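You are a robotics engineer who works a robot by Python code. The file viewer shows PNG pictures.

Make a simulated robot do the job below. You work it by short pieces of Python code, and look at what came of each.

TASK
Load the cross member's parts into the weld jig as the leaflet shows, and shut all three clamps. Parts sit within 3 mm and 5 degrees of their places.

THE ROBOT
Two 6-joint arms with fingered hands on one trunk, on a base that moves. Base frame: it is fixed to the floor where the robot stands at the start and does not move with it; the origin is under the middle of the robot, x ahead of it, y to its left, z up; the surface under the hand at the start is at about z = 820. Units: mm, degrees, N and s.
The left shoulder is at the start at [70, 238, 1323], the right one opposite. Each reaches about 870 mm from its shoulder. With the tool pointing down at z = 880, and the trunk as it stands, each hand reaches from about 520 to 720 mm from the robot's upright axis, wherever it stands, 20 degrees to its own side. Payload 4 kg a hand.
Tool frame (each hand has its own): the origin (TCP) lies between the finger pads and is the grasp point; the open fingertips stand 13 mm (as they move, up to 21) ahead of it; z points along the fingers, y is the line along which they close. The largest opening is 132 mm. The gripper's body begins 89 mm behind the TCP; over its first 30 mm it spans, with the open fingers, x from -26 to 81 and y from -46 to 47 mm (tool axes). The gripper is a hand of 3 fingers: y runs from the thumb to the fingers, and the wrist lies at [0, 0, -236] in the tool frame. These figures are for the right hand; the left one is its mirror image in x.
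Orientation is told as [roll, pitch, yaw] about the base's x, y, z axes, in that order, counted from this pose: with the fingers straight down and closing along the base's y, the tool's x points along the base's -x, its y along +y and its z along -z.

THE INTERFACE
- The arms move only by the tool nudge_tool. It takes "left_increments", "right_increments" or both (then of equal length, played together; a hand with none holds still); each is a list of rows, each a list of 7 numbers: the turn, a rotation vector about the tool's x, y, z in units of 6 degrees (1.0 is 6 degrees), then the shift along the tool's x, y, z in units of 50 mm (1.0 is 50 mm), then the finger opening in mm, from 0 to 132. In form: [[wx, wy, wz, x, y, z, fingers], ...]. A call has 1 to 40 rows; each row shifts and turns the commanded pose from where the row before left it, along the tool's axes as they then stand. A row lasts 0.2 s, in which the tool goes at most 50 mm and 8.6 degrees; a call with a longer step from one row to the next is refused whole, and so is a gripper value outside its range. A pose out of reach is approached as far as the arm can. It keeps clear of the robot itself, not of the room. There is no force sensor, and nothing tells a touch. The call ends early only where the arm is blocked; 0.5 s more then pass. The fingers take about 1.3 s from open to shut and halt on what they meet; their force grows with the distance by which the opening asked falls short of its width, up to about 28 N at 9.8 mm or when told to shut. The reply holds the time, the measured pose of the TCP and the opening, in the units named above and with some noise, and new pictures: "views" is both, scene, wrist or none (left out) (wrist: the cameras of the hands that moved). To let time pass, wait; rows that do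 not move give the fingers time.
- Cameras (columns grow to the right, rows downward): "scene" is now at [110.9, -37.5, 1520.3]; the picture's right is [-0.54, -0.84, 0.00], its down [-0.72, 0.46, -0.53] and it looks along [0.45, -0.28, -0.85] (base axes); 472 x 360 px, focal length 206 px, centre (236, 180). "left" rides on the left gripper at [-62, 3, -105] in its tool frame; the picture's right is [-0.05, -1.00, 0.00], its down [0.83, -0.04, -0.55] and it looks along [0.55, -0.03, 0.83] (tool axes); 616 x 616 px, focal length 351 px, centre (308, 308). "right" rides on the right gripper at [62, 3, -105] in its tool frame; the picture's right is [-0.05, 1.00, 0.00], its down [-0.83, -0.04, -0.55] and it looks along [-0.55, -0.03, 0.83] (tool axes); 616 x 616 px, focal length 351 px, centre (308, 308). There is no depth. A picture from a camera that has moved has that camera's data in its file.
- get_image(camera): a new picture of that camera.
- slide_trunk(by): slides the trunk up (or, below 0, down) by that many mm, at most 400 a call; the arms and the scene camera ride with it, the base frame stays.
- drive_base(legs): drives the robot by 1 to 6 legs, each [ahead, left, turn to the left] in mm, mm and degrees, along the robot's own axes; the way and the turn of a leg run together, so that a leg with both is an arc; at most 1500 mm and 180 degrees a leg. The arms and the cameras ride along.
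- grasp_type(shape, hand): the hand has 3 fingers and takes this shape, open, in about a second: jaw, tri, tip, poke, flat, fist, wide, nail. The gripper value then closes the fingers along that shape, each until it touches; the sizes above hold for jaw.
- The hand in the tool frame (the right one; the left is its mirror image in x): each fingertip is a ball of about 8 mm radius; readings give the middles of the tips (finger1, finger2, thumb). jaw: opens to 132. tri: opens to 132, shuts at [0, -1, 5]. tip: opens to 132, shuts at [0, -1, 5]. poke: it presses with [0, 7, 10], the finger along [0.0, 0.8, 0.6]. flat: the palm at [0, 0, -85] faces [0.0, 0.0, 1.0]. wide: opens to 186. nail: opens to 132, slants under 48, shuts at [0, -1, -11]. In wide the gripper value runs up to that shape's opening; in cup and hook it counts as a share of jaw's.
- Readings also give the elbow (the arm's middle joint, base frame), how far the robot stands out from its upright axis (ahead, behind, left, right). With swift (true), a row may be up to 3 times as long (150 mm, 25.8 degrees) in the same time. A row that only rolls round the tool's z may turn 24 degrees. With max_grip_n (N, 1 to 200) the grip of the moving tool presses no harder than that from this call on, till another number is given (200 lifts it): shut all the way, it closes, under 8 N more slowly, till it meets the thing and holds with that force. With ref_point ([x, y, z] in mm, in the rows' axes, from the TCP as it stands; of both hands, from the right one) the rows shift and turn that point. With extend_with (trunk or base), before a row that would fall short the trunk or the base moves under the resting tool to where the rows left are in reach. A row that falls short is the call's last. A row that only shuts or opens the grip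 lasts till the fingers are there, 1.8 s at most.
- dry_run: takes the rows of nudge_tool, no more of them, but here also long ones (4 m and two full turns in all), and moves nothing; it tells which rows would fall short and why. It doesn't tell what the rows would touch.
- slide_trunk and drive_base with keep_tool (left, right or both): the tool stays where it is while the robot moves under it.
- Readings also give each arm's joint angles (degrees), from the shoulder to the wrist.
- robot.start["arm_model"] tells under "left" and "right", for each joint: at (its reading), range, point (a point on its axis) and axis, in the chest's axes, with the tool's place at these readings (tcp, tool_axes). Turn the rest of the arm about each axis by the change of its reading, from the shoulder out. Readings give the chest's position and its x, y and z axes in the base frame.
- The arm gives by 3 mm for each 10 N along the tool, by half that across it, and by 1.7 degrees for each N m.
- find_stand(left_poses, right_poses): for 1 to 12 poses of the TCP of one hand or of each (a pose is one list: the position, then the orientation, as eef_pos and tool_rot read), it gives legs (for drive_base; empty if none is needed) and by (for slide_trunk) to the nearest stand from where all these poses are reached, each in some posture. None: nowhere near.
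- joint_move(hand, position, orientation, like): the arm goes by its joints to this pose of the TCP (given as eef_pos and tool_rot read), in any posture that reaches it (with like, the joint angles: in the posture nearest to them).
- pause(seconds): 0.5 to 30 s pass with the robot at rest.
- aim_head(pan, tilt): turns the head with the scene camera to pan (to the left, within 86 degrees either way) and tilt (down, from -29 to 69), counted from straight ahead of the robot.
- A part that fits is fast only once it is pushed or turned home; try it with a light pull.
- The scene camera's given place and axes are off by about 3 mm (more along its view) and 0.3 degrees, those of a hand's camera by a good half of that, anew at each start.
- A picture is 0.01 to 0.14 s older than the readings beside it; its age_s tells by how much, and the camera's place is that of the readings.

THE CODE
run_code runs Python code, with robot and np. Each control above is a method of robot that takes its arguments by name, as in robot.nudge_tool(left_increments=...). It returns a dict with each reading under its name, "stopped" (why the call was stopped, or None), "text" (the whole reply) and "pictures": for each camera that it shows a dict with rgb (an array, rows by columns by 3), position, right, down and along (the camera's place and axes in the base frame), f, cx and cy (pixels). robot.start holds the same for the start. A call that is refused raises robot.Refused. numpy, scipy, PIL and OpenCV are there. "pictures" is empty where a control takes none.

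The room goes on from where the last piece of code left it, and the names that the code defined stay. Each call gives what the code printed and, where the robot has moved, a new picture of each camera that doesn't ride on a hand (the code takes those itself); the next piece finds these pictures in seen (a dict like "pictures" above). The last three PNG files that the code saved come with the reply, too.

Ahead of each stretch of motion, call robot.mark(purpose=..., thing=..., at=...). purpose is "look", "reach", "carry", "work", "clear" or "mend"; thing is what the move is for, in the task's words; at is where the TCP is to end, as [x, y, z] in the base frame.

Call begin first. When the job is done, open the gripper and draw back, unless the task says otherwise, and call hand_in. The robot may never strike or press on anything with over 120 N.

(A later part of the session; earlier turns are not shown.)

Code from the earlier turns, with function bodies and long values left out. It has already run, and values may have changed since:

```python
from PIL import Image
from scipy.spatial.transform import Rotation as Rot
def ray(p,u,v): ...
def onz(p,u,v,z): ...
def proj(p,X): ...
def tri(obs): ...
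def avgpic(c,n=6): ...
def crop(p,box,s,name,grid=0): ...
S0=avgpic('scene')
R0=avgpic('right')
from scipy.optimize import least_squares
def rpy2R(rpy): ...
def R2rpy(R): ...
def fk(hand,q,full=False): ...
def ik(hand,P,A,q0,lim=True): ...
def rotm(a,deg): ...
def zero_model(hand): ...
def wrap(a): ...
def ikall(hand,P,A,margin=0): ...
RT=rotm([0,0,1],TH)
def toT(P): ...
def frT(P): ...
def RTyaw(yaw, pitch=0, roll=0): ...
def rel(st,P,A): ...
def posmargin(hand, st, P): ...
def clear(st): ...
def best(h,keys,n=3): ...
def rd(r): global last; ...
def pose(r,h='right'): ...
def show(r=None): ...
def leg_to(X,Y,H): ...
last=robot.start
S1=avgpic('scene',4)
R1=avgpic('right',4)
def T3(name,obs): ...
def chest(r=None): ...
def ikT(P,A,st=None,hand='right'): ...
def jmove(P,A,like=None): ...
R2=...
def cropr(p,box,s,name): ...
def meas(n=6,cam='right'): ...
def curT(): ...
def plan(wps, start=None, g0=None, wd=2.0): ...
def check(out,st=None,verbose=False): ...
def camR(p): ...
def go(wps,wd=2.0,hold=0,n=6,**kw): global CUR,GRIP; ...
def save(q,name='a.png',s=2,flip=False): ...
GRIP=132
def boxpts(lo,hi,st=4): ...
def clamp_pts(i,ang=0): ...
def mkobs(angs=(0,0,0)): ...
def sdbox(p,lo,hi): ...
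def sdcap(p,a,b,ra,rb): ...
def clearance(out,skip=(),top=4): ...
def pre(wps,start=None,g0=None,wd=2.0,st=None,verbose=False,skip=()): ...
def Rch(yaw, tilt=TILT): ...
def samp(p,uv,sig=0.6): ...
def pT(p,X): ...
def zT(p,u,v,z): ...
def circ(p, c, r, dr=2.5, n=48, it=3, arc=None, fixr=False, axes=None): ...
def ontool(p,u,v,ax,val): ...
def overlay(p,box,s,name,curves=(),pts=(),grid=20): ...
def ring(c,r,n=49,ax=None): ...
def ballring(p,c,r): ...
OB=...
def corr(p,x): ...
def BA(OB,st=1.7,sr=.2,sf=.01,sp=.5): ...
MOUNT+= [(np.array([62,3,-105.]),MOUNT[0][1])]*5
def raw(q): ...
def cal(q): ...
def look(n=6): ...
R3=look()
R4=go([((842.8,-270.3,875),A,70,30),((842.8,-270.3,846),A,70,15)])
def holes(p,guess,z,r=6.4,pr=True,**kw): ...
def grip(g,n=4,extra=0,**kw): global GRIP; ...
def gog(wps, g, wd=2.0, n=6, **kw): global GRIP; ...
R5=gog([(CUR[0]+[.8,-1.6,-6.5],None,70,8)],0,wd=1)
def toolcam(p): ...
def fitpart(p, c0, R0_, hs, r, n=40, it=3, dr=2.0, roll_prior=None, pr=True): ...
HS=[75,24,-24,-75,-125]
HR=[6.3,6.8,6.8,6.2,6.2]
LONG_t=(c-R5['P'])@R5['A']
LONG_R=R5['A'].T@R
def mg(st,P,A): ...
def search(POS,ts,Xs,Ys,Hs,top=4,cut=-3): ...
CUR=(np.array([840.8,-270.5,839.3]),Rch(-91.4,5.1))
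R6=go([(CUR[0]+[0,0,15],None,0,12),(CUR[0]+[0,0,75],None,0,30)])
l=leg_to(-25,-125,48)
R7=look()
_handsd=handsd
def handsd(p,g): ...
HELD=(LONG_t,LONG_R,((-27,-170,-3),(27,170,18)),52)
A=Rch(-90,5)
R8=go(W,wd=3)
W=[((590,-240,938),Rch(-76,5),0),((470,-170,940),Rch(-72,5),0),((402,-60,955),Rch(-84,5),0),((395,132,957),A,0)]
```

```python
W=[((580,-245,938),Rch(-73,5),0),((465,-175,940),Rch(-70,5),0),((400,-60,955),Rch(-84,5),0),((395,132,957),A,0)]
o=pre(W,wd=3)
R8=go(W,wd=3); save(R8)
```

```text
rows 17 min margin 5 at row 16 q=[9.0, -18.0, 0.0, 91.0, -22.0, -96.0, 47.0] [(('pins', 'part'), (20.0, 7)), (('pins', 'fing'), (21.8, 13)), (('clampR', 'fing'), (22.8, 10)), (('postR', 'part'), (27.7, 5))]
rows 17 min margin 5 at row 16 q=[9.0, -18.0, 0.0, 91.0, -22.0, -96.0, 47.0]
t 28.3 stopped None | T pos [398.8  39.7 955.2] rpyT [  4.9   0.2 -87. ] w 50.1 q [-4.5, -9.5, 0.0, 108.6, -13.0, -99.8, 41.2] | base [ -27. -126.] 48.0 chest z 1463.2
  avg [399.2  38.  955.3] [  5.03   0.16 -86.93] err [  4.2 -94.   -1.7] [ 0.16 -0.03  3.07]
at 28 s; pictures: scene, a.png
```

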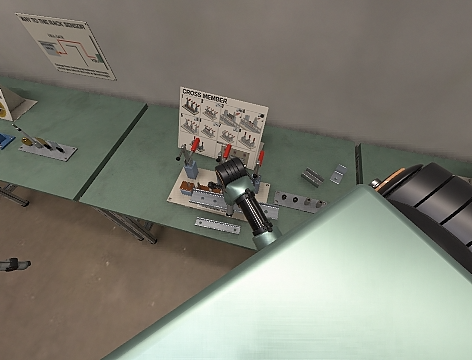

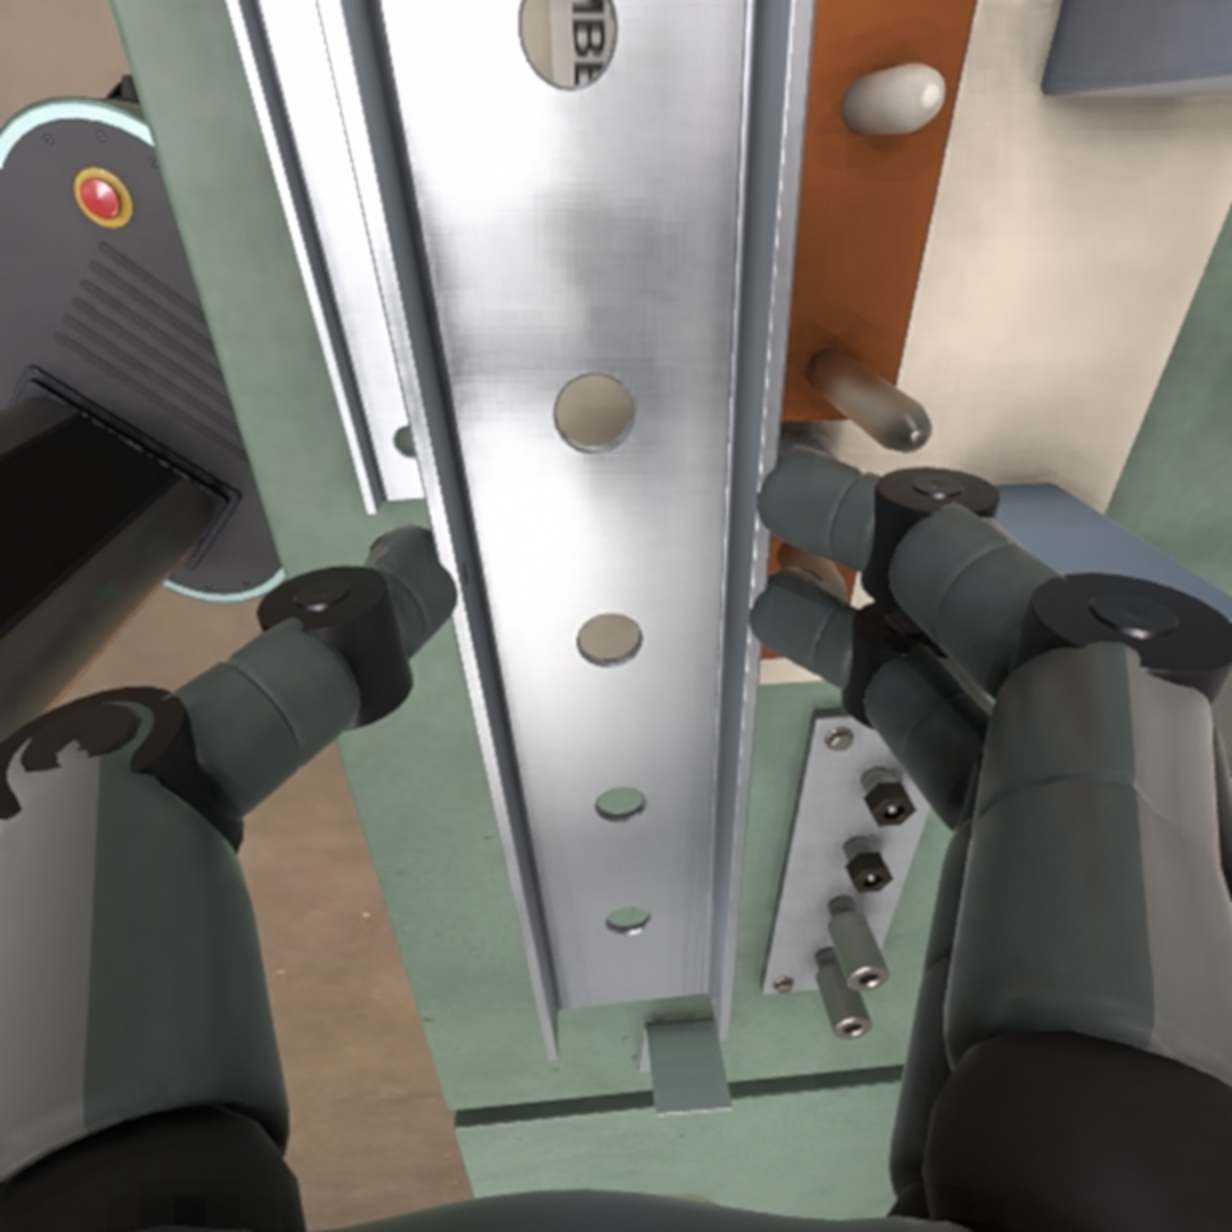

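```python
print(last['text'])
def dry(wps,wd=2.0):
    rows,out=plan(wps,wd=wd); r=robot.dry_run(right_increments=rows); print(check(out)[0]); print(r['text'][:900]); return r
dry([((395,132,957),A,0)])
dry([((430,132,957),A,0)])
dry([((454,132,957),A,0),((454,132,895),A,0)])
```

```text
clock: 28.3
left_eef_pos: [133.2, 404.6, 1219.9]
left_tool_rot: [0.0, 0.2, 26.6]
left_width: 132.1
left_shape: jaw
left_fingertips: [[-11.4, 73.8, 5.0], [11.5, 74.2, 4.5], [0.0, -74.4, 4.1]]
left_joint angles: [-23.2, 136.1, 0.0, 122.0, -61.0, 46.7, -59.7]
left_elbow: [-108.0, 389.7, 1663.0]
right_eef_pos: [385.8, -108.5, 955.2]
right_tool_rot: [4.9, 0.2, -108.4]
right_width: 50.1
right_shape: jaw
right_fingertips: [[11.5, 34.5, 5.8], [-12.0, 33.1, 5.0], [-0.2, -33.0, 4.5]]
right_joint angles: [-4.5, -9.5, 0.0, 108.6, -13.0, -99.8, 41.2]
right_elbow: [77.8, -235.9, 1144.3]
right hand out of reach, approached as far as the arm can: row 14 (row 14: the arm would meet the robot's body; short by 31.0 mm and 1.0 degrees)
right joints allow a turn about the tool's z of: [130.0, -210.0]
trunk travel left (down, up): [-908.0, 32.0]
robot x, y, heading: [-71.3, -107.3, 26.6]
stands out: [500.0, 264.0, 539.0, 300.0]
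chest position: [-69.2, -102.0, 1463.2]
chest axes: [[0.8932, 0.4496, -0.0029], [-0.4496, 0.8932, -0.0007], [0.0022, 0.0019, 1.0]]
head pan, tilt: [-32.5, 58.0]
rows 5 min margin 5 at row 4 q=[8.0, -18.0, 0.0, 92.0, -22.0, -96.0, 47.0]
right hand would fall short: row 1, 2, 3, 4, 5 (row 1: the arm would meet the robot's body; short by 5.0 mm and 0.0 degrees; no clear posture reaches the last pose from here; it does with the base 71.0 mm ahead and 71.0 to the left; it does with the tool turned by [6.0, 14.0, 0.0] degrees about the base axes; with extend_with the robot looks for a place from which the rows are in reach)
right fingertips at the last pose, as now bent (base frame): [[452.0, -21.0, 954.0], [443.0, -43.0, 955.0], [385.0, -7.0, 950.0]]
rows 5 min margin 10 at row 4 q=[13.0, -13.0, 0.0, 88.0, -17.0, -97.0, 48.0]
right hand would fall short: row 2, 3, 4, 5 (row 2: the arm would meet the robot's body; short by 24.0 mm and 1.0 degrees; no clear posture reaches the last pose from here; it does with the base 71.0 mm ahead and 71.0 to the left; it does with the tool turned by [6.0, 14.0, 0.0] degrees about the base axes; with extend_with the robot looks for a place from which the rows are in reach)
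right fingertips at the last pose, as now bent (base frame): [[485.0, -34.0, 955.0], [476.0, -56.0, 955.0], [418.0, -20.0, 950.0]]
rows 7 min margin 13 at row 2 q=[8.0, -10.0, 0.0, 94.0, -13.0, -99.0, 46.0]
right hand would fall short: row 3, 4 (row 3: the arm would meet the robot's body; short by 8.0 mm and 0.0 degrees; another posture of the arm reaches the last pose; with extend_with the robot looks for a place from which the rows are in reach)
right fingertips at the last pose, as now bent (base frame): [[507.0, -43.0, 892.0], [498.0, -65.0, 892.0], [440.0, -29.0, 888.0]]
at 28 s; pictures: scene
```

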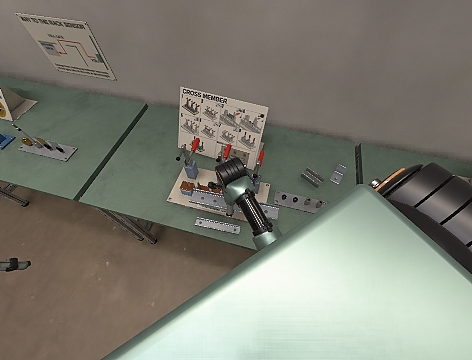

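```python
def mg(st,P,A):
    so=[(q,m) for q,m in ikall('right',*rel(st,P,A),margin=-40) if q[5]<0 and q[1]<90]
    if not so: return -99
    q=so[0][0]; return min(so[0][1],80-q[1],q[3]-20,(q[1]+9.5)*1.5)
PB=[((454,132,895),Rch(-90,5)),((454,132,960),Rch(-90,5)),((430,100,960),Rch(-90,5)),((400,0,950),Rch(-90,5)),((454,157,950),RTyaw(0))]
PS=[((686,-268,838),Rch(-119,5)),((686,-268,900),Rch(-119,5))]
PN=[((540,-152,840),RTyaw(0)),((540,-206,840),RTyaw(0)),((540,-206,920),RTyaw(0))]
PU=[((548,-312,860),RTyaw(0)),((548,-312,930),RTyaw(0)),((454,207,905),RTyaw(0)),((454,207,970),RTyaw(0))]
print('small+nuts'); search(PB+PS+PN,[140],range(-110,111,20),range(-230,41,20),[44,48,52,56,60,64],top=6,cut=0)
print('nuts'); search(PB+PN,[140],range(-130,51,20),range(-190,81,30),[36,40,44,48,52,56],top=4,cut=0)
print('nuts+bush'); search(PU+PB+PN,[140],range(-170,11,20),range(-230,41,30),[36,40,44,48,52,56],top=4,cut=-12)
```

```text
small+nuts
(14.6, [-50, -230, 64, 140], [21, 19, 16, 15, 22, 22, 22, 42, 35, 16])
(14.6, [-50, -190, 60, 140], [18, 18, 15, 15, 19, 21, 24, 42, 35, 16])
(14.5, [-50, -150, 56, 140], [15, 16, 14, 15, 16, 17, 25, 42, 36, 17])
(14.4, [-50, -210, 60, 140], [16, 16, 16, 14, 17, 21, 26, 44, 38, 21])
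(14.0, [-30, -230, 64, 140], [18, 18, 15, 14, 19, 31, 20, 43, 36, 16])
(13.8, [-30, -190, 60, 140], [15, 15, 14, 14, 16, 30, 22, 43, 36, 16])
nuts
(17.8, [-130, -160, 56, 140], [25, 23, 19, 18, 26, 37, 37, 25])
(17.6, [-130, -130, 56, 140], [29, 21, 18, 19, 23, 38, 35, 20])
(17.4, [-130, -130, 52, 140], [22, 22, 18, 17, 22, 35, 37, 27])
(17.2, [-130, -190, 56, 140], [22, 23, 21, 17, 22, 34, 38, 29])
nuts+bush
(15.5, [-150, -50, 48, 140], [18, 16, 19, 21, 27, 20, 18, 21, 22, 27, 26, 26])
(15.1, [-130, 10, 44, 140], [15, 15, 19, 17, 27, 18, 16, 23, 18, 31, 28, 24])
(15.0, [-130, -20, 44, 140], [22, 16, 15, 15, 23, 19, 16, 20, 19, 32, 30, 27])
(14.0, [-130, -80, 48, 140], [29, 14, 14, 15, 21, 20, 17, 18, 21, 34, 35, 28])
at 28 s; pictures: none, as the robot has not moved
```

```python
def check(out,st=None,verbose=False):
    ms=[];qs=[]
    for P,A,g in out:
        so=[(q,m) for q,m in (ikall('right',*rel(st,P,A),margin=-40) if st is not None else ikall('right',(frT(P)-chest()[0])@chest()[1],chest()[1].T@RT@A,margin=-40)) if q[5]<0 and q[1]<90]
        ms.append(min(so[0][1],(so[0][0][1]+12)*1.5) if so else -99); qs.append(so[0][0] if so else np.zeros(7))
        if verbose: print(P.round(),R2rpy(A).round(),qs[-1].round(),round(ms[-1]))
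    i=int(np.argmin(ms)); return 'rows %d min margin %.0f at row %d q=%s'%(len(out),ms[i],i,qs[i].round().tolist()),ms[i]
def _run(rows,out,n,**kw):
    global GRIP,CMD
    d=robot.dry_run(right_increments=rows)
    assert 'every row is in reach' in d['text'], d['text'][:500]
    r=rd(robot.nudge_tool(right_increments=rows,views='wrist',**kw)); GRIP=rows[-1][6]
    for l in r['text'].split('\n'):
        if 'reach' in l or 'block' in l or 'stop' in l: print('!!',l)
    p=r['pictures']['right']; P,A=pose(r); MOUNT.append((A.T@(p['position']-P),A.T@camR(p)))
    q=look(n); show()
    if out is not None:
        e1=q['P']-out[-1][0]; e2=toT(P)-out[-1][0]
        print('  cam-derived',q['P'].round(1),R2rpy(q['A']).round(2),'err',e1.round(1),'reading err',e2.round(1),np.degrees(Rot.from_matrix(q['A']@out[-1][1].T).as_rotvec()).round(2))
        q['goal']=out[-1][:2]
        e=(e1+e2)/2
        # best estimate of the pose: blend of the plan and the two readings
        k=.45 if np.linalg.norm(e)<3 else 1.
        globals()['CUR']=(out[-1][0]+k*e, Rot.from_matrix([q['A'],RT.T@A,out[-1][1]] if k<1 else [q['A'],RT.T@A]).mean().as_matrix())
    return q
def go(wps,wd=2.0,g=None,n=6,hold=0,**kw):
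    rows,out=plan(wps,wd=wd); txt,m=check(out); print(txt,clearance(out,top=3)); assert m>1.5,'margin'
    rows+=[[0,0,0,0,0,0,rows[-1][6]]]*hold
    if g is not None: rows+=[[0,0,0,0,0,0,rows[-1][6]],[0,0,0,0,0,0,g]]
    return _run(rows,out,n,**kw)
def resync(n=4):
    global CUR
    q=look(n); P,A=curT(); CUR=((P+q['P'])/2,Rot.from_matrix([A,q['A']]).mean().as_matrix()); return q
l=leg_to(-42,-150,56); print(l)
rd(robot.drive_base(legs=[l],keep_tool='right')); show(); print(last['text'][:100])
R8b=resync(); print(CUR[0],R2rpy(CUR[1]))
dry([((402,132,957),A,0)])
```

```text
[-28.091157825169482, -3.1923956858629308, 8.0]
t 30.3 stopped None | T pos [398.2  39.3 955.1] rpyT [  4.8  -0.1 -87.1] w 50.1 q [-4.8, 2.1, 0.0, 109.3, -1.9, -101.5, 53.0] | base [ -43. -148.] 56.0 chest z 1462.9
clock: 30.3
left_eef_pos: [37.1, 410.7, 1218.9]
left_tool_rot: [0.0, 0.3, 34.7]
left_width: 132.1
le
[398.99854956  38.69170371 955.07716923] [  4.9229483   -0.11012829 -87.09587795]
rows 5 min margin 8 at row 4 q=[10.0, -7.0, 0.0, 92.0, -11.0, -99.0, 55.0]
every row is in reach
right fingertips at the last pose, as now bent (base frame): [[457.0, -24.0, 955.0], [449.0, -46.0, 955.0], [391.0, -11.0, 950.0]]
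at 30 s; pictures: scene
```

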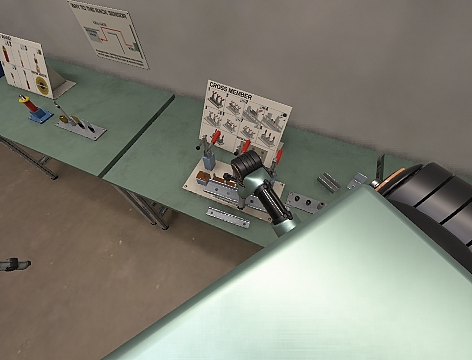

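```python
R9=go([((402,132,957),A,0)]); save(R9)
```

```text
rows 5 min margin 8 at row 4 q=[10.0, -7.0, 0.0, 92.0, -11.0, -99.0, 55.0] [(('pins', 'fing'), (19.2, 1)), (('pins', 'part'), (22.8, 3)), (('clampR', 'fing'), (47.0, 0))]
t 32.2 stopped None | T pos [400.2 132.  957.9] rpyT [  5.    0.2 -89.8] w 50.1 q [9.4, -7.1, 0.0, 93.4, -11.2, -99.7, 54.8] | base [ -43. -148.] 55.9 chest z 1462.9
  cam-derived [401.7 132.8 958. ] [  4.99   0.14 -89.83] err [-0.3  0.8  1. ] reading err [-1.8  0.   0.9] [0.14 0.01 0.17]
at 32 s; pictures: scene, a.png
```

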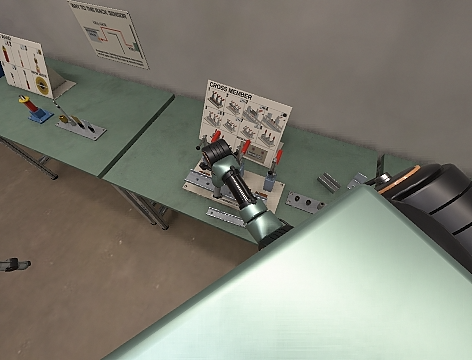

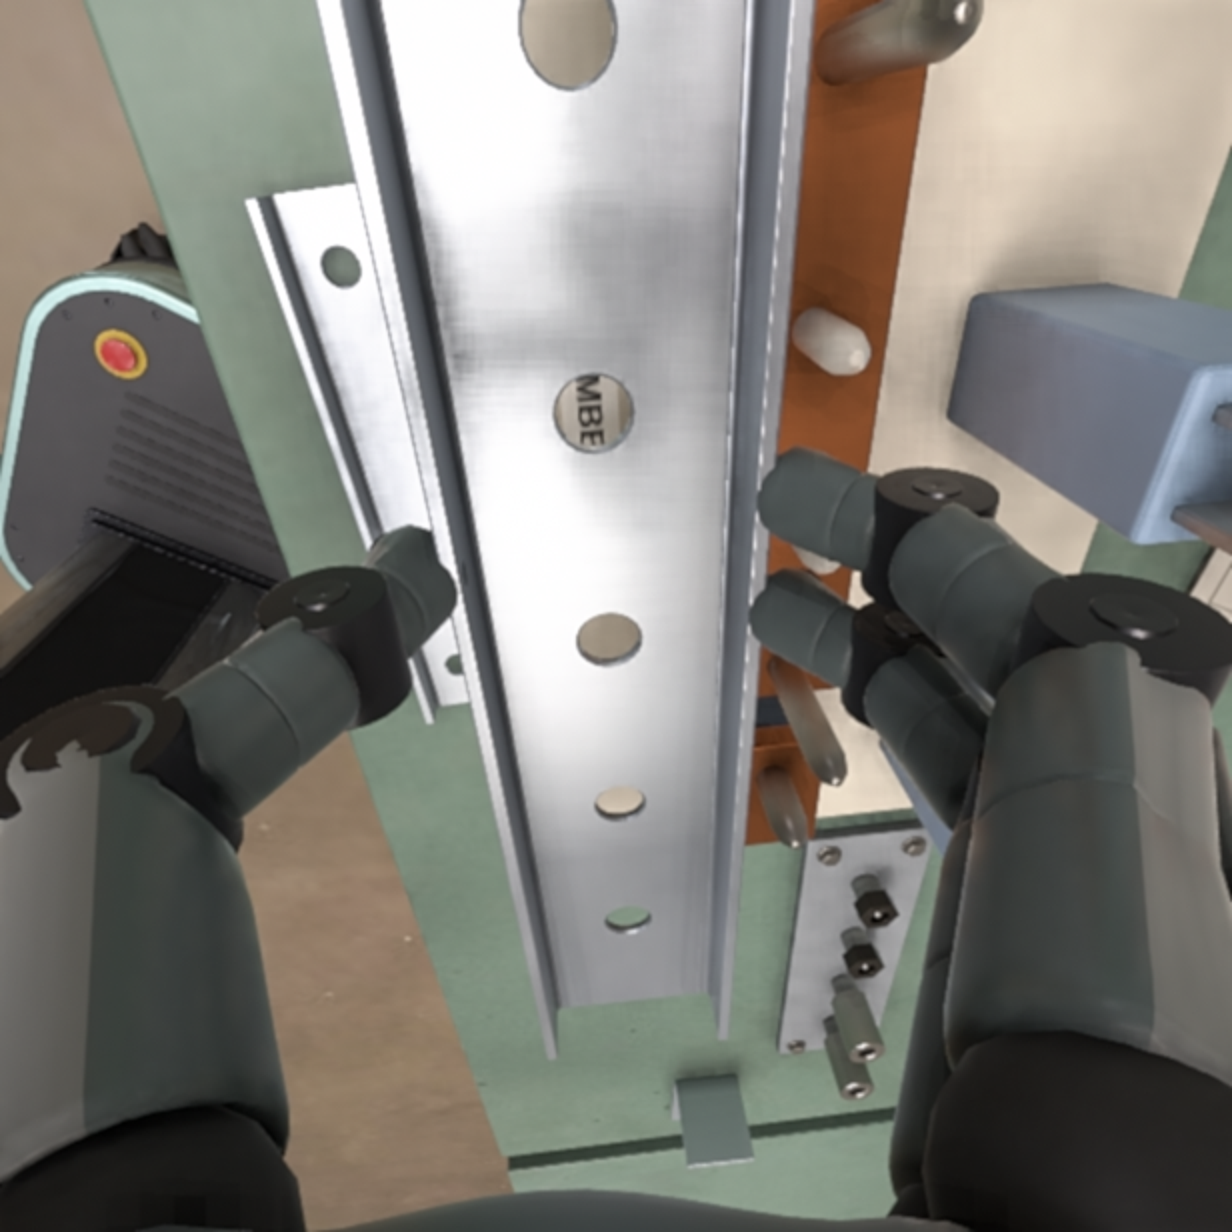

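```python
def sheet(items,name,cols=3,size=520):
    # items: (pic,(u,v),half,curves)
    ims=[]
    for it in items:
        p,(u,v),h=it[:3]; cv=it[3] if len(it)>3 else (); u=int(round(u));v=int(round(v))
        overlay(p,(u-h,v-h,u+h,v+h),size/(2*h),'t_.png',cv,it[4] if len(it)>4 else (),grid=10 if h<=45 else 20); ims.append(Image.open('t_.png').copy())
    S=Image.new('RGB',(cols*size,-(-len(ims)//cols)*size))
    for i,im in enumerate(ims): S.paste(im,((i%cols)*size,(i//cols)*size))
    import os; os.remove('t_.png'); S.save(name)
sheet([(R9,(452,20),45),(R9,(416,170),30),(R9,(403,362),40),(R9,(392,403),30),(R8,(447,50),35),(R8,(435,200),40)],'a.png')
```

```text
at 32 s; pictures: a.png
```

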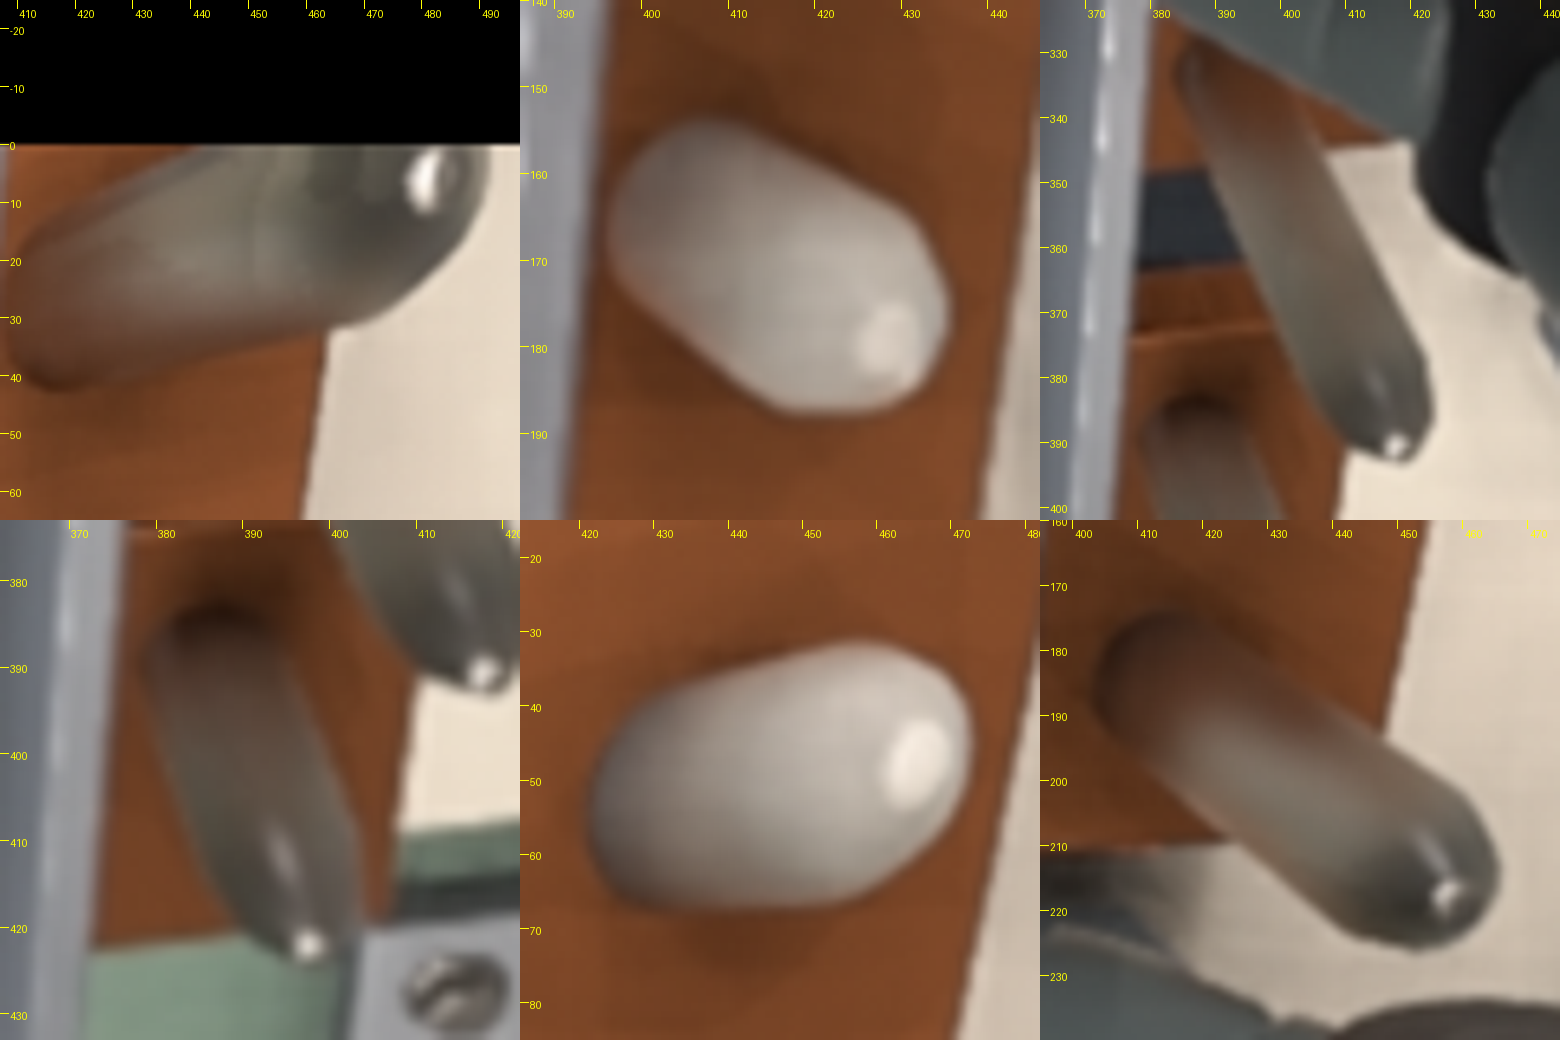

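```python
PY=[-125,-75,-24,24,75,125]
JO=[(R9,[(4,1,482.5,5.5),(3,1,428.5,179.3),(1,1,417.8,390.8),(0,1,397.7,422.2),(4,0,419.5,29),(3,0,406.5,164.5),(0,0,387.5,389)]),
    (R8,[(2,1,465,47.5),(2,0,432.5,53),(1,1,458.5,218.5),(1,0,414.5,184.5)]),
    (R1,[(0,1,486,68.5),(1,1,517.5,106.5),(2,1,529,138.7),(3,1,547,167.5),(4,1,575,202),(5,1,581,222.3),(0,0,476,70),(1,0,498,104),(2,0,518.5,136.5),(3,0,536,165)]),
    (R0,[(0,1,514,217.5)])]
def pinpos(x,i,top):
    R=rotm([0,0,1],x[2]); z=x[3] if not top else x[4+[0,1,2,2,1,0][i]]
    return np.array([x[0],x[1],z])+R[:,1]*PY[i]
def fitjig(JO):
    cs=[cal(p) for p,o in JO]
    def f(x):
        r=[x[7:].reshape(-1,4)[:,:3].ravel()/.7,x[7:].reshape(-1,4)[:,3]/.08]
        for k,(p,o) in enumerate(JO):
            d=x[7+4*k:11+4*k]; c0=toT(p['position'])
            for i,top,u,v in o: r.append((pT(cs[k],(pinpos(x,i,top)-c0)@rotm([0,0,1],d[3])+c0-d[:3])-[u,v])/(.5 if top else 1))
        return np.concatenate(r)
    s=least_squares(f,np.r_[454,132,0,880,912,932,910,np.zeros(4*len(JO))]); print(s.x[:7].round(2),s.x[7:].reshape(-1,4).round(2).tolist(),'cost',round(s.cost,1)); print(s.fun[4*len(JO):].round(1).tolist()); return s.x
JX=fitjig(JO)
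c,R=fitpart(R9,R9['P']+R9['A']@LONG_t,R9['A']@LONG_R,HS,HR,dr=2); print((c-R9['P'])@R9['A'])
def chan(c,R,L,w,h,t=2.5):
    cv=[]
    for s in (-1,1):
        for x,z in [(w/2,h),(w/2-t,h),(w/2-t,0)]: cv.append(c+np.array([[s*x,y,z] for y in np.linspace(-L/2,min(L/2,85),12)])@R.T)
    cv.append(c+np.array([[-w/2,-L/2,h],[-w/2,-L/2,0],[w/2,-L/2,0],[w/2,-L/2,h]])@R.T); return cv
overlay(R9,(140,0,500,540),2.6,'a.png',chan(c,R,340,55,17)+[ring(c+R[:,1]*h,r,ax=(R[:,0],R[:,1])) for h,r in zip(HS,HR)]+[(ring(pinpos(JX,i,t)-JX[7:10],2 if t else 5.5),(0,255,255)) for i in range(5) for t in (0,1)])
```

```text
[4.5665e+02 1.3187e+02 6.2000e-01 8.9333e+02 9.2135e+02 9.4163e+02
 9.2021e+02] [[-0.81, -0.74, -0.51, 0.01], [0.33, 0.5, 0.01, 0.01], [0.17, 0.52, 0.64, -0.07], [0.31, -0.27, -0.15, -0.02]] cost 16.1
[-0.2, 0.5, -0.6, 0.4, 1.1, -0.5, 0.3, -0.2, -0.0, -2.1, 0.0, 1.1, -1.8, 0.5, -0.2, 0.3, 0.9, -0.5, 0.5, -0.2, -1.4, 0.1, 0.1, -0.5, 0.3, 0.0, 0.3, 0.9, 0.3, 1.8, 0.2, -0.4, -0.1, 1.0, -0.3, -1.4, -0.4, -0.5, -0.6, -0.6, -0.5, -1.1, -0.4, 0.1]
part [402.32 133.04 944.55] rot [1.48 0.1  0.13] r [6.95 6.93 6.88 6.05 6.44] res 0.78
[ 0.21449625 -0.5469323  13.42080671]
at 32 s; pictures: a.png
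```

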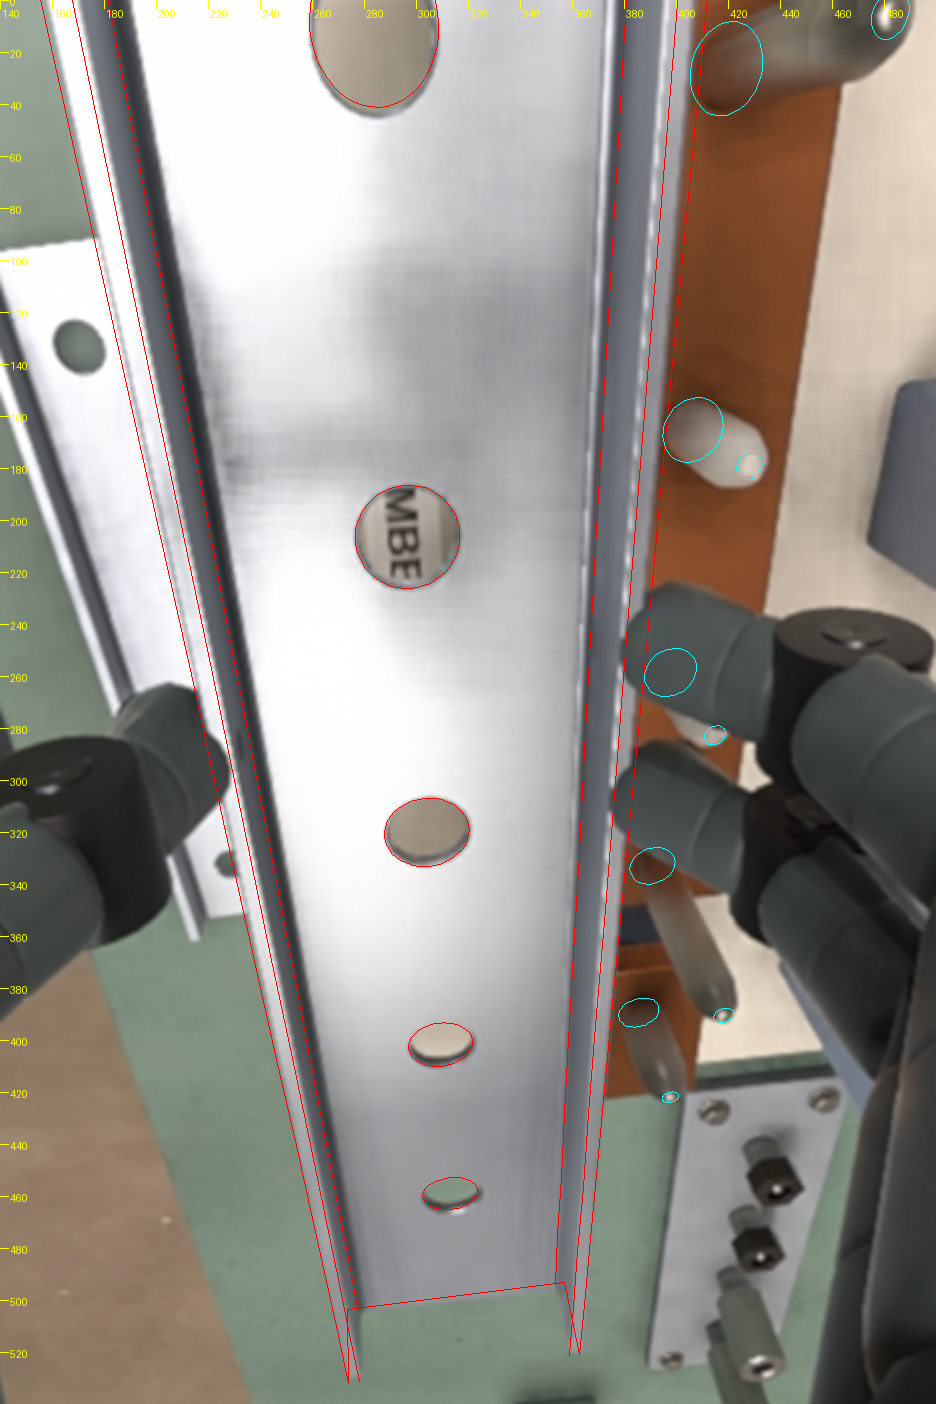

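```python
VIEWS=dict(R0=R0,R1=R1,R2=R2,R3=raw(R3),R8=raw(R8),R9=raw(R9),S0=S0,S1=S1)
name_of={id(v):k for k,v in VIEWS.items()}
FO={k:[(name_of[id(raw(p))] if id(raw(p)) in name_of else 'R3',u,v) for p,u,v in o] for k,o in OB.items()}
FO.update({
'p1':[('R9',397.7,422.2),('R1',486,68.5),('R0',514,217.5),('S0',216.5,192.3),('S1',244.3,230.3)],
'p2':[('R9',417.8,390.8),('R8',458.5,218.5),('R1',517.5,106.5)],
'p3':[('R8',465,47.5),('R1',529,138.7)],
'p4':[('R9',428.5,179.3),('R1',547,167.5)],
'p5':[('R9',482.5,5.5),('R1',575,202),('S0',153.4,199.8)],
'p6':[('R1',581,222.3),('S0',139.5,205.5),('S1',176.6,213.4)],
'padR':[('R1',503.5,70),('S0',219.5,162),('S1',255.6,210.3)],
'padM':[('S0',167.3,161.5),('S1',211.5,190.5),('R1',550,224)],
'padL':[('S0',113.3,180),('S1',163.7,189)],
'hR':[('R1',337,201),('S0',213.5,136),('R0',414,373),('S1',264,176)],
'hM':[('R1',412,277),('S0',172.5,142),('S1',225.7,168)],
'hL':[('R1',470,337),('S0',129.3,149),('S1',189,160)],
'capL':[('R9',170.7,133),('R1',598.6,93),('S0',176.3,245.6),('S1',192.3,259.7)],
})
FO['scr']+=[('S0',232.6,171.3),('S1',270,212.3)]
FO['lTR']+=[('S0',200.5,83.5)]
FO['nut']+=[('R8',446.5,405),('R9',438.7,457.5)]
FO['nut2']=[('R0',307.3,207.4),('R8',435.3,439.5),('R9',432.5,483.7)]
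FO['b1']=[('R0',267.5,200.3),('R8',434.5,489.5),('R9',433.3,526)]
FO['b2']=[('R0',226,187.7),('R8',426,513.5),('R9',427.5,545)]
FO['rackFL']=[('R0',368.7,204.3),('R8',419.3,369.5),('R9',414.5,427.5),('R1',356.5,19),('S0',249.6,184.5)]
def BA2(VIEWS,FO):
    vk=list(VIEWS); keys=list(FO); X0=np.array([tri([(VIEWS[n],u,v) for n,u,v in FO[k]])[0] for k in keys]); nv=len(vk)
    def cams(x): return {n:corr(corr(VIEWS[n],x[6:12] if n[0]=='S' else x[:6]),x[12+6*i:18+6*i]) for i,n in enumerate(vk)}
    def f(x):
        cs=cams(x); d=x[12:12+6*nv].reshape(-1,6)
        res=[x[:3]/1.7,x[3:6]/.25,x[6:9]/3.5,x[9:12]/.35,(d[:,:3]/.7).ravel(),(d[:,3:]/.08).ravel()]; X=x[12+6*nv:].reshape(-1,3)
        for k,Xk in zip(keys,X):
            for n,u,v in FO[k]: res.append((proj(cs[n],Xk)-[u,v])/(1.5 if k[0]=='h' or k=='padM' else .5))
        D=dict(zip(keys,X))
        for a,b,L in [('p2','p5',150),('p1','p6',250),('l1','l6',250),('l2','l5',150)]: res.append([(np.linalg.norm(D[a]-D[b])-L)/.4,(D[a][2]-D[b][2])/.2])
        return np.concatenate(res)
    s=least_squares(f,np.r_[np.zeros(12+6*nv),X0.ravel()],loss='soft_l1'); x=s.x; cs=cams(x)
    print('hand',x[:6].round(2),'scene',x[6:12].round(2),'cost',round(s.cost,1)); 
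    for k,Xk in zip(keys,x[12+6*nv:].reshape(-1,3)):
        print(k,toT(Xk).round(1),np.round([np.abs(proj(cs[n],Xk)-[u,v]).max() for n,u,v in FO[k]],1))
    return x,cs
xb,CS=BA2(VIEWS,FO)
```

```text
hand [1.4  0.34 0.87 0.02 0.29 0.08] scene [-0.46 -1.79 -0.99  0.28 -0.16  0.14] cost 17.2
l6 [ 846.3 -145.7  824.6] [0.2 0.4]
l5 [ 844.4 -195.6  825.1] [0.2 0.5 0.1]
l4 [ 843.1 -246.6  825.2] [0.1 0.2 0.1]
l3 [ 842.  -294.8  824.4] [0.1 0.  0.1]
l2 [ 840.6 -345.5  825.1] [0.1 0.  0.2]
l1 [ 839.3 -395.6  824.6] [0.5 0.2 0.2]
ft [ 872.8 -102.1  840.5] [0.1 0.  0. ]
nt [ 819.5 -100.3  841.1] [0.1 0.3 0.1]
fib [ 870.1 -101.3  825.5] [0.2 0.1 0.2]
piv [544.  -30.  960.1] [0.2 0.2]
scr [581.8 -70.5 842.9] [0.  0.1 0.2 0.2]
nut [ 540.3 -152.4  850.4] [0.2 0.1 0.1 0.3]
s2 [ 696.3 -246.2  824. ] [0. 0.]
lTR [ 8.0830e+02 -1.0000e-01  1.0878e+03] [0.5 1.  0.2 0.2]
p1 [458.3   6.8 921.1] [0.1 0.2 0.4 0.7 0.1]
p2 [457.7  56.5 941.2] [0.1 0.1 0.2]
p3 [457.3 107.4 919.8] [0.  0.2]
p4 [457.  155.6 919.6] [0.1 0.9]
p5 [456.4 206.6 941.2] [0.  0.2 0.3]
p6 [455.7 256.6 921.1] [0.5 0.2 0.1]
padR [ 486.1  -17.4 1041.5] [0.1 0.4 0.2]
padM [ 516.7  133.1 1043.6] [0.1 0.4 0.2]
padL [ 483.2  281.9 1040.2] [0. 0.]
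hR [664.3 -16.1 966.5] [1.3 0.5 1.3 0.1]
hM [661.3 131.1 969.2] [0.2 0.4 0.2]
hL [661.8 282.6 964.4] [0.6 0.7 0.4]
capL [335.6 168.3 825.8] [0.2 0.3 0.1 0.2]
nut2 [ 540.4 -202.7  850.4] [0.  0.2 0.3]
b1 [ 540.6 -252.8  873. ] [0.  0.1 0.1]
b2 [ 541.6 -302.8  872.1] [0.2 0.1 0.4]
rackFL [ 516.8 -124.6  830.7] [0.2 0.2 0.2 0.2 0.2]
at 32 s; pictures: none, as the robot has not moved
```

```python
XC=np.r_[xb[:6],0]
R4,R5,R6,R8,R9=[cal(p) for p in (R4,R5,R6,R8,R9)]
def edgefit(p,c,R,M,N,free=(0,1,2,3,4,5),srch=(4,2.5,1.5),prior=None,pr=True,sign=None):
    # M: model points, N: outward directions (part frame); strongest edge across each; solve the part's pose
    c=np.array(c,float);R=R.copy(); c0,R0_=c.copy(),R.copy(); free=list(free)
    for w in srch:
        uv=pT(p,c+M@R.T); t=pT(p,c+(M+.2*N[:,1])@R.T)-uv; n=np.c_[t[:,1],-t[:,0]]; n/=np.linalg.norm(n,axis=1)[:,None]
        ok=(uv>4).all(1)&(uv<612).all(1); s=np.linspace(-w,w,int(w*16)+1)
        pts=uv[:,None,:]+n[:,None,:]*s[None,:,None]
        g=np.linalg.norm(samp(p,pts+.5*n[:,None,:])-samp(p,pts-.5*n[:,None,:]),axis=2); j=g.argmax(1)
        ok&=(j>0)&(j<len(s)-1)&(g.max(1)>3); tg=uv+n*s[j][:,None]
        def pose_(x):
            d=np.zeros(6); d[free]=x; return c+R@d[:3],R@Rot.from_rotvec(np.radians(d[3:])).as_matrix()
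        def f(x):
            cc,RR=pose_(x); r=((pT(p,cc+M@RR.T)-tg)*n).sum(1)[ok]/.4
            if prior is not None: r=np.r_[r,np.r_[(cc-c0)@R0_,np.degrees(Rot.from_matrix(R0_.T@RR).as_rotvec())]/prior]
            return r
        so=least_squares(f,np.zeros(len(free)),loss='cauchy'); c,R=pose_(so.x)
    if pr: print('fit',c.round(2),Rot.from_matrix(R).as_euler('xyz',degrees=True).round(2),'n',ok.sum(),'/',len(ok),'med px',round(np.median(abs(so.fun))*.4,2))
    return c,R
def m_arc(c,r,a0,a1,n):
    a=np.radians(np.linspace(a0,a1,n)); D=np.c_[np.cos(a),np.sin(a),0*a]; T=np.c_[-np.sin(a),np.cos(a),0*a]
    return np.array(c,float)+r*D,np.stack([D,T],1)
def m_line(a,b,n):
    a=np.array(a,float);b=np.array(b,float); t=(b-a)/np.linalg.norm(b-a)
    return np.linspace(a,b,n),np.tile(np.stack([t,t]),(n,1,1))
def m_cat(*ms): return np.vstack([m[0] for m in ms]),np.vstack([m[1] for m in ms])
for p in (R4,R5):
    print([np.round(circ(p,(841.6+h*.025,-270.3+h,826 if p is R4 else 824.5),6.5,dr=1.5)[1],2) for h in HS])
ML=m_cat(m_arc((0,75,0),6.45,150,390,24),m_arc((0,24,0),6.8,-15,195,24),m_arc((0,-24,0),6.8,-10,190,20),m_arc((0,-75,0),6.3,-10,190,16),m_arc((0,-125,0),6.3,-10,190,14),m_line((-20,-170,0),(20,-170,0),10))
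for p in (R4,R5): c,R=edgefit(p,(841.8,-270.3,826 if p is R4 else 824.5),rotm([0,0,1],-1.45),*ML,free=(0,1,2,3,5))
print(zT(R5,320,504.5,c[2]),zT(R5,276,534,c[2]+16),zT(R5,362.5,523.5,c[2]+16),c)
for p in (R6,R8,R9):
    c,R=edgefit(p,p['P']+p['A']@[.3,-.5,13.4],p['A']@LONG_R,*ML,free=(0,1,2,3,5)); print('   in hand',((c-p['P'])@p['A']).round(2),Rot.from_matrix(p['A'].T@R@LONG_R.T).as_rotvec(degrees=True).round(2))
```

```text
[np.float64(6.55), np.float64(6.8), np.float64(6.7), np.float64(6.0), np.float64(6.1)]
[np.float64(7.35), np.float64(6.75), np.float64(6.57), np.float64(5.93), np.float64(5.92)]
fit [ 841.79 -270.9   826.15] [-0.13 -0.   -1.51] n 108 / 108 med px 0.24
fit [ 841.8  -271.67  823.62] [-0.06 -0.   -1.5 ] n 103 / 108 med px 0.21
[ 839.2320904  -442.8390881   823.61839358] [ 810.82539249 -438.40987597  839.61839358] [ 863.56548278 -440.15332473  839.61839358] [ 841.79801876 -271.67052197  823.61839358]
fit [ 841.24 -271.97  899.7 ] [ 0.37 -0.12 -1.53] n 99 / 108 med px 0.25
   in hand [-0.73 -0.6  14.58] [ 0.   -0.47  0.09]
fit [400.17  37.08 939.71] [0.6  0.06 3.11] n 105 / 108 med px 0.35
   in hand [-1.02 -0.43 15.56] [ 0.   -0.51 -0.02]
fit [402.57 131.86 942.29] [0.69 0.1  0.08] n 101 / 108 med px 0.34
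   in hand [-0.97 -0.5  15.69] [ 0.   -0.41  0.11]
at 32 s; pictures: none, as the robot has not moved
```

```python
def adj(dP=(0,0,0),rx=0,ry=0,rz=0,about=None):
    P,A=CUR; D=Rot.from_rotvec([rx,ry,rz],degrees=True).as_matrix(); a=P if about is None else P+np.array(about)
    return a+D@(P-a)+dP, D@A
LONG_t=(c-R9['P'])@R9['A']; LONG_R=R9['A'].T@R; HELD=(LONG_t,LONG_R,((-27,-170,-2.5),(27,170,16)),52)
CY=[-17.5,132.3,282.2]; PADX=[479,510,477]
def clamp_pts(i,ang=0):
    y=CY[i]
    fix=np.vstack([boxpts((524,y-17,840),(566,y+17,945),8),boxpts((530,y-12,945),(558,y+12,974),6)])
    mv=np.vstack([boxpts((532,y-5,961),(548,y+5,1052)),boxpts((PADX[i],y-8,1034),(PADX[i]+12,y+8,1051)),boxpts((PADX[i],y-4,1038),(560,y+4,1048)),boxpts((544,y-4,955),(598,y+4,969)),boxpts((598,y-8,956),(666,y+8,975))])
    pv=np.array([544,y,961.]); mv=(mv-pv)@rotm([0,1,0],-ang).T+pv
    return fix,mv
def PIN(i,z=None): return np.array([457.05-PY[i]*np.sin(np.radians(.58)),131.6+PY[i],[921,941.2,919.7,919.7,941.2,921][i] if z is None else z])
def mk2(angs=(0,0,0)):
    O=mkobs(angs); O['pins']=np.vstack([np.vstack([boxpts(PIN(i,893)-[4,4,0],PIN(i)+[4,4,-8],4),PIN(i)]) for i in range(6)]); return O
OBS=mk2()
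P1,A1=adj((54.95,.3,6),rx=-.7,rz=.5,about=(0,0,-15))
R10=go([(CUR[0]+[6,0,10],A1,0,10),(P1+[-3,0,3.5],A1,0,20),(P1,A1,0,5)]); save(R10)
```

```text
rows 7 min margin 8 at row 0 q=[10.0, -7.0, 0.0, 93.0, -11.0, -100.0, 55.0] [(('clampM', 'fing'), (3.8, 6)), (('pins', 'part'), (4.0, 6)), (('clampM', 'palm'), (15.0, 6))]
t 33.9 stopped None | T pos [455.6 132.7 962.8] rpyT [  4.9  -0.4 -89.3] w 50.1 q [15.2, 0.4, 0.0, 87.2, -4.1, -99.8, 54.6] | base [ -43. -148.] 55.9 chest z 1462.9
  cam-derived [455.  131.7 963.3] [  5.    -0.59 -89.31] err [-1.5 -1.  -0.1] reading err [-0.9  0.  -0.6] [-0.   -0.    0.07]
at 34 s; pictures: scene, a.png
```

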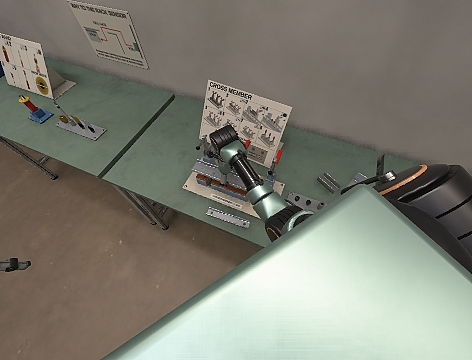

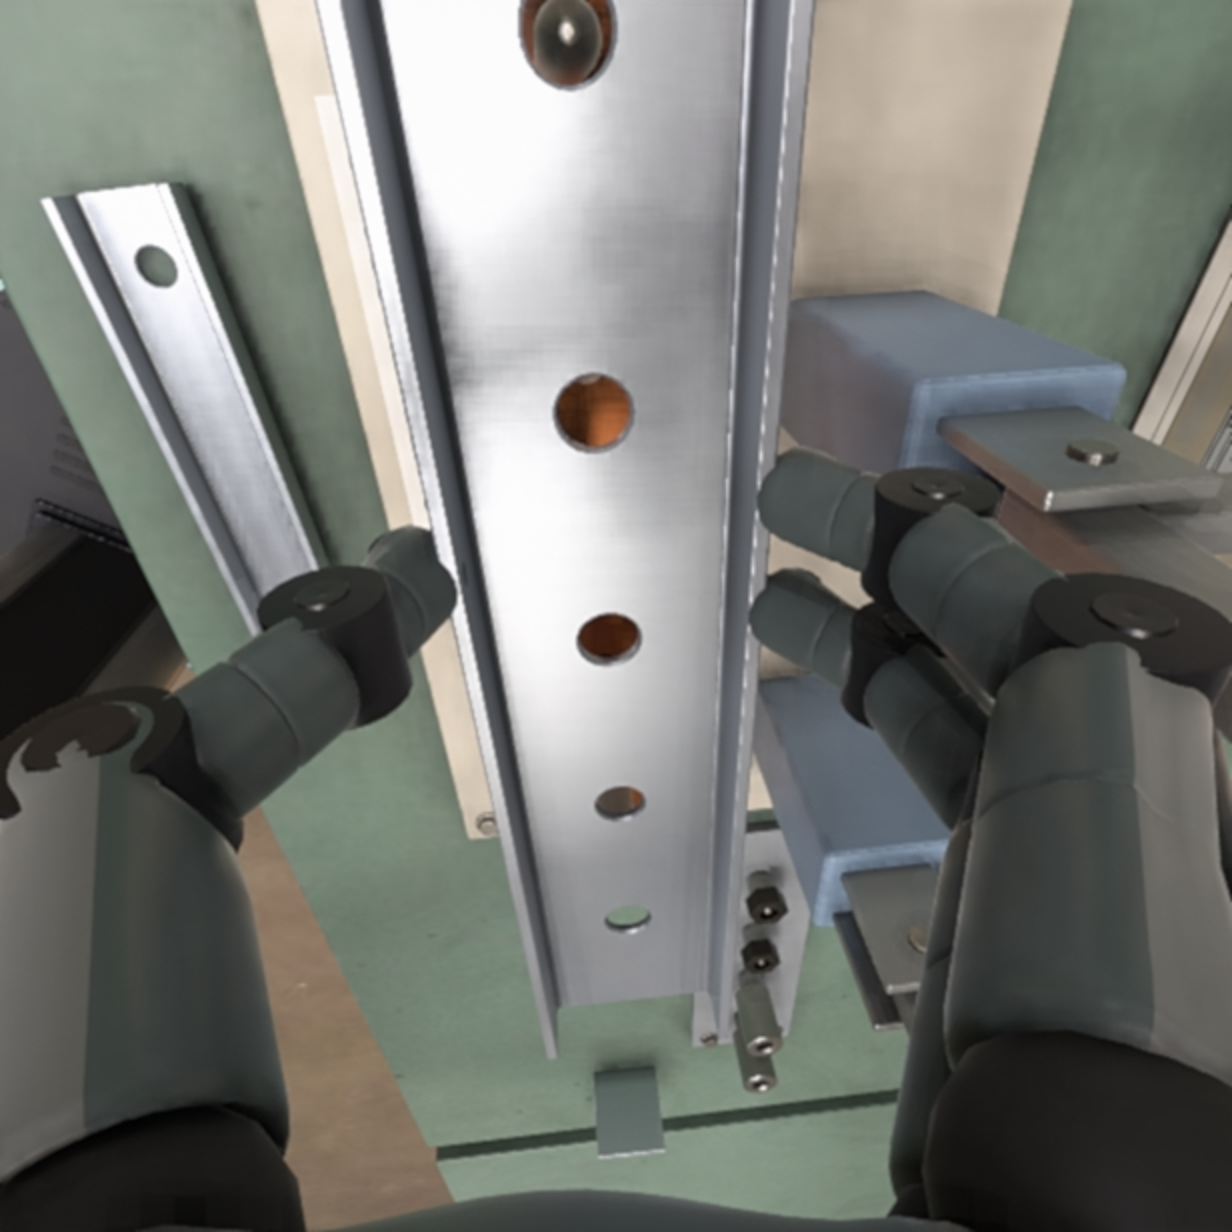

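```python
p=R10
c,R=edgefit(p,p['P']+p['A']@LONG_t,p['A']@LONG_R,*ML,free=(0,1,2,3,5))
print('hole75',(c+R[:,1]*75).round(2),'pin5',zT(p,283.3,16.5,941.2).round(2),PIN(4),'hole-75',(c-R[:,1]*75).round(2),PIN(1))
cv=[ring(c+R[:,1]*h,r) for h,r in zip(HS,HR)]+[(ring(PIN(i),1.8),(0,255,255)) for i in range(5)]+[(ring(PIN(i)-[0,0,9],5),(0,255,0)) for i in range(5)]
sheet([(p,(284,25),35,cv),(p,(297,200),30,cv),(p,(310,400),25,cv)],'a.png')
```

```text
fit [455.99 130.54 948.16] [0.12 0.09 0.71] n 104 / 108 med px 0.23
hole75 [455.06 205.53 948.32] pin5 [455.16 205.8  941.2 ] [456.29079474 206.6        941.2       ] hole-75 [456.92  55.54 948.  ] [457.80920526  56.6        941.2       ]
at 34 s; pictures: a.png
```

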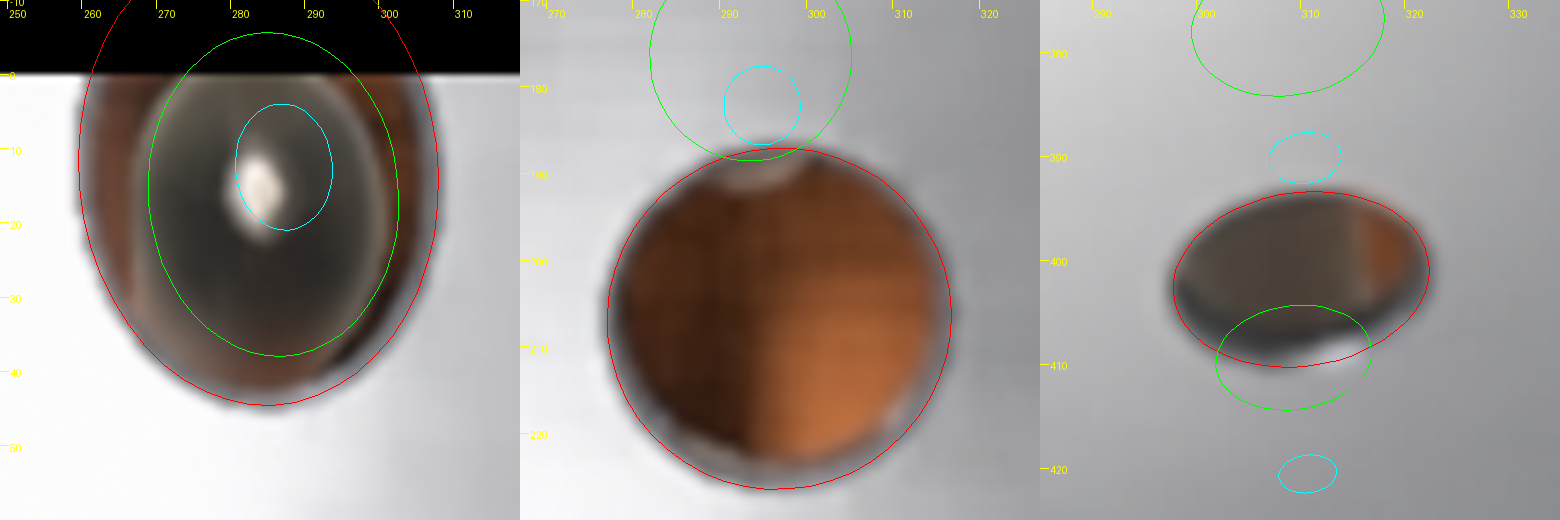

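```python
R11=go([(CUR[0]+[0,0.1,-22],None,0,8)])
p=R11; c,R=edgefit(p,p['P']+p['A']@LONG_t,p['A']@LONG_R,*ML,free=(0,1,2,3,5)); print(((c-p['P'])@p['A']).round(2),LONG_t.round(2)); save(R11)
```

```text
rows 5 min margin 16 at row 0 q=[16.0, 1.0, 0.0, 86.0, -4.0, -99.0, 55.0] [(('pins', 'part'), (-8.4, 4)), (('clampM', 'fing'), (5.1, 0)), (('clampM', 'palm'), (15.5, 0))]
t 35.2 stopped None | T pos [455.7 131.8 939.6] rpyT [  4.9  -0.4 -89.3] w 50.1 q [14.8, 0.4, 0.0, 83.7, -4.1, -95.9, 54.8] | base [ -43. -148.] 55.9 chest z 1462.9
  cam-derived [455.4 130.  940.4] [  5.03  -0.55 -89.29] err [-0.6 -2.6 -0.8] reading err [-0.2 -0.8 -1.7] [-0.02 -0.06  0.04]
fit [456.33 128.62 925.19] [0.02 0.06 0.73] n 102 / 108 med px 0.27
[-1.21 -0.4  15.28] [-0.97 -0.5  15.69]
at 35 s; pictures: scene, a.png
```

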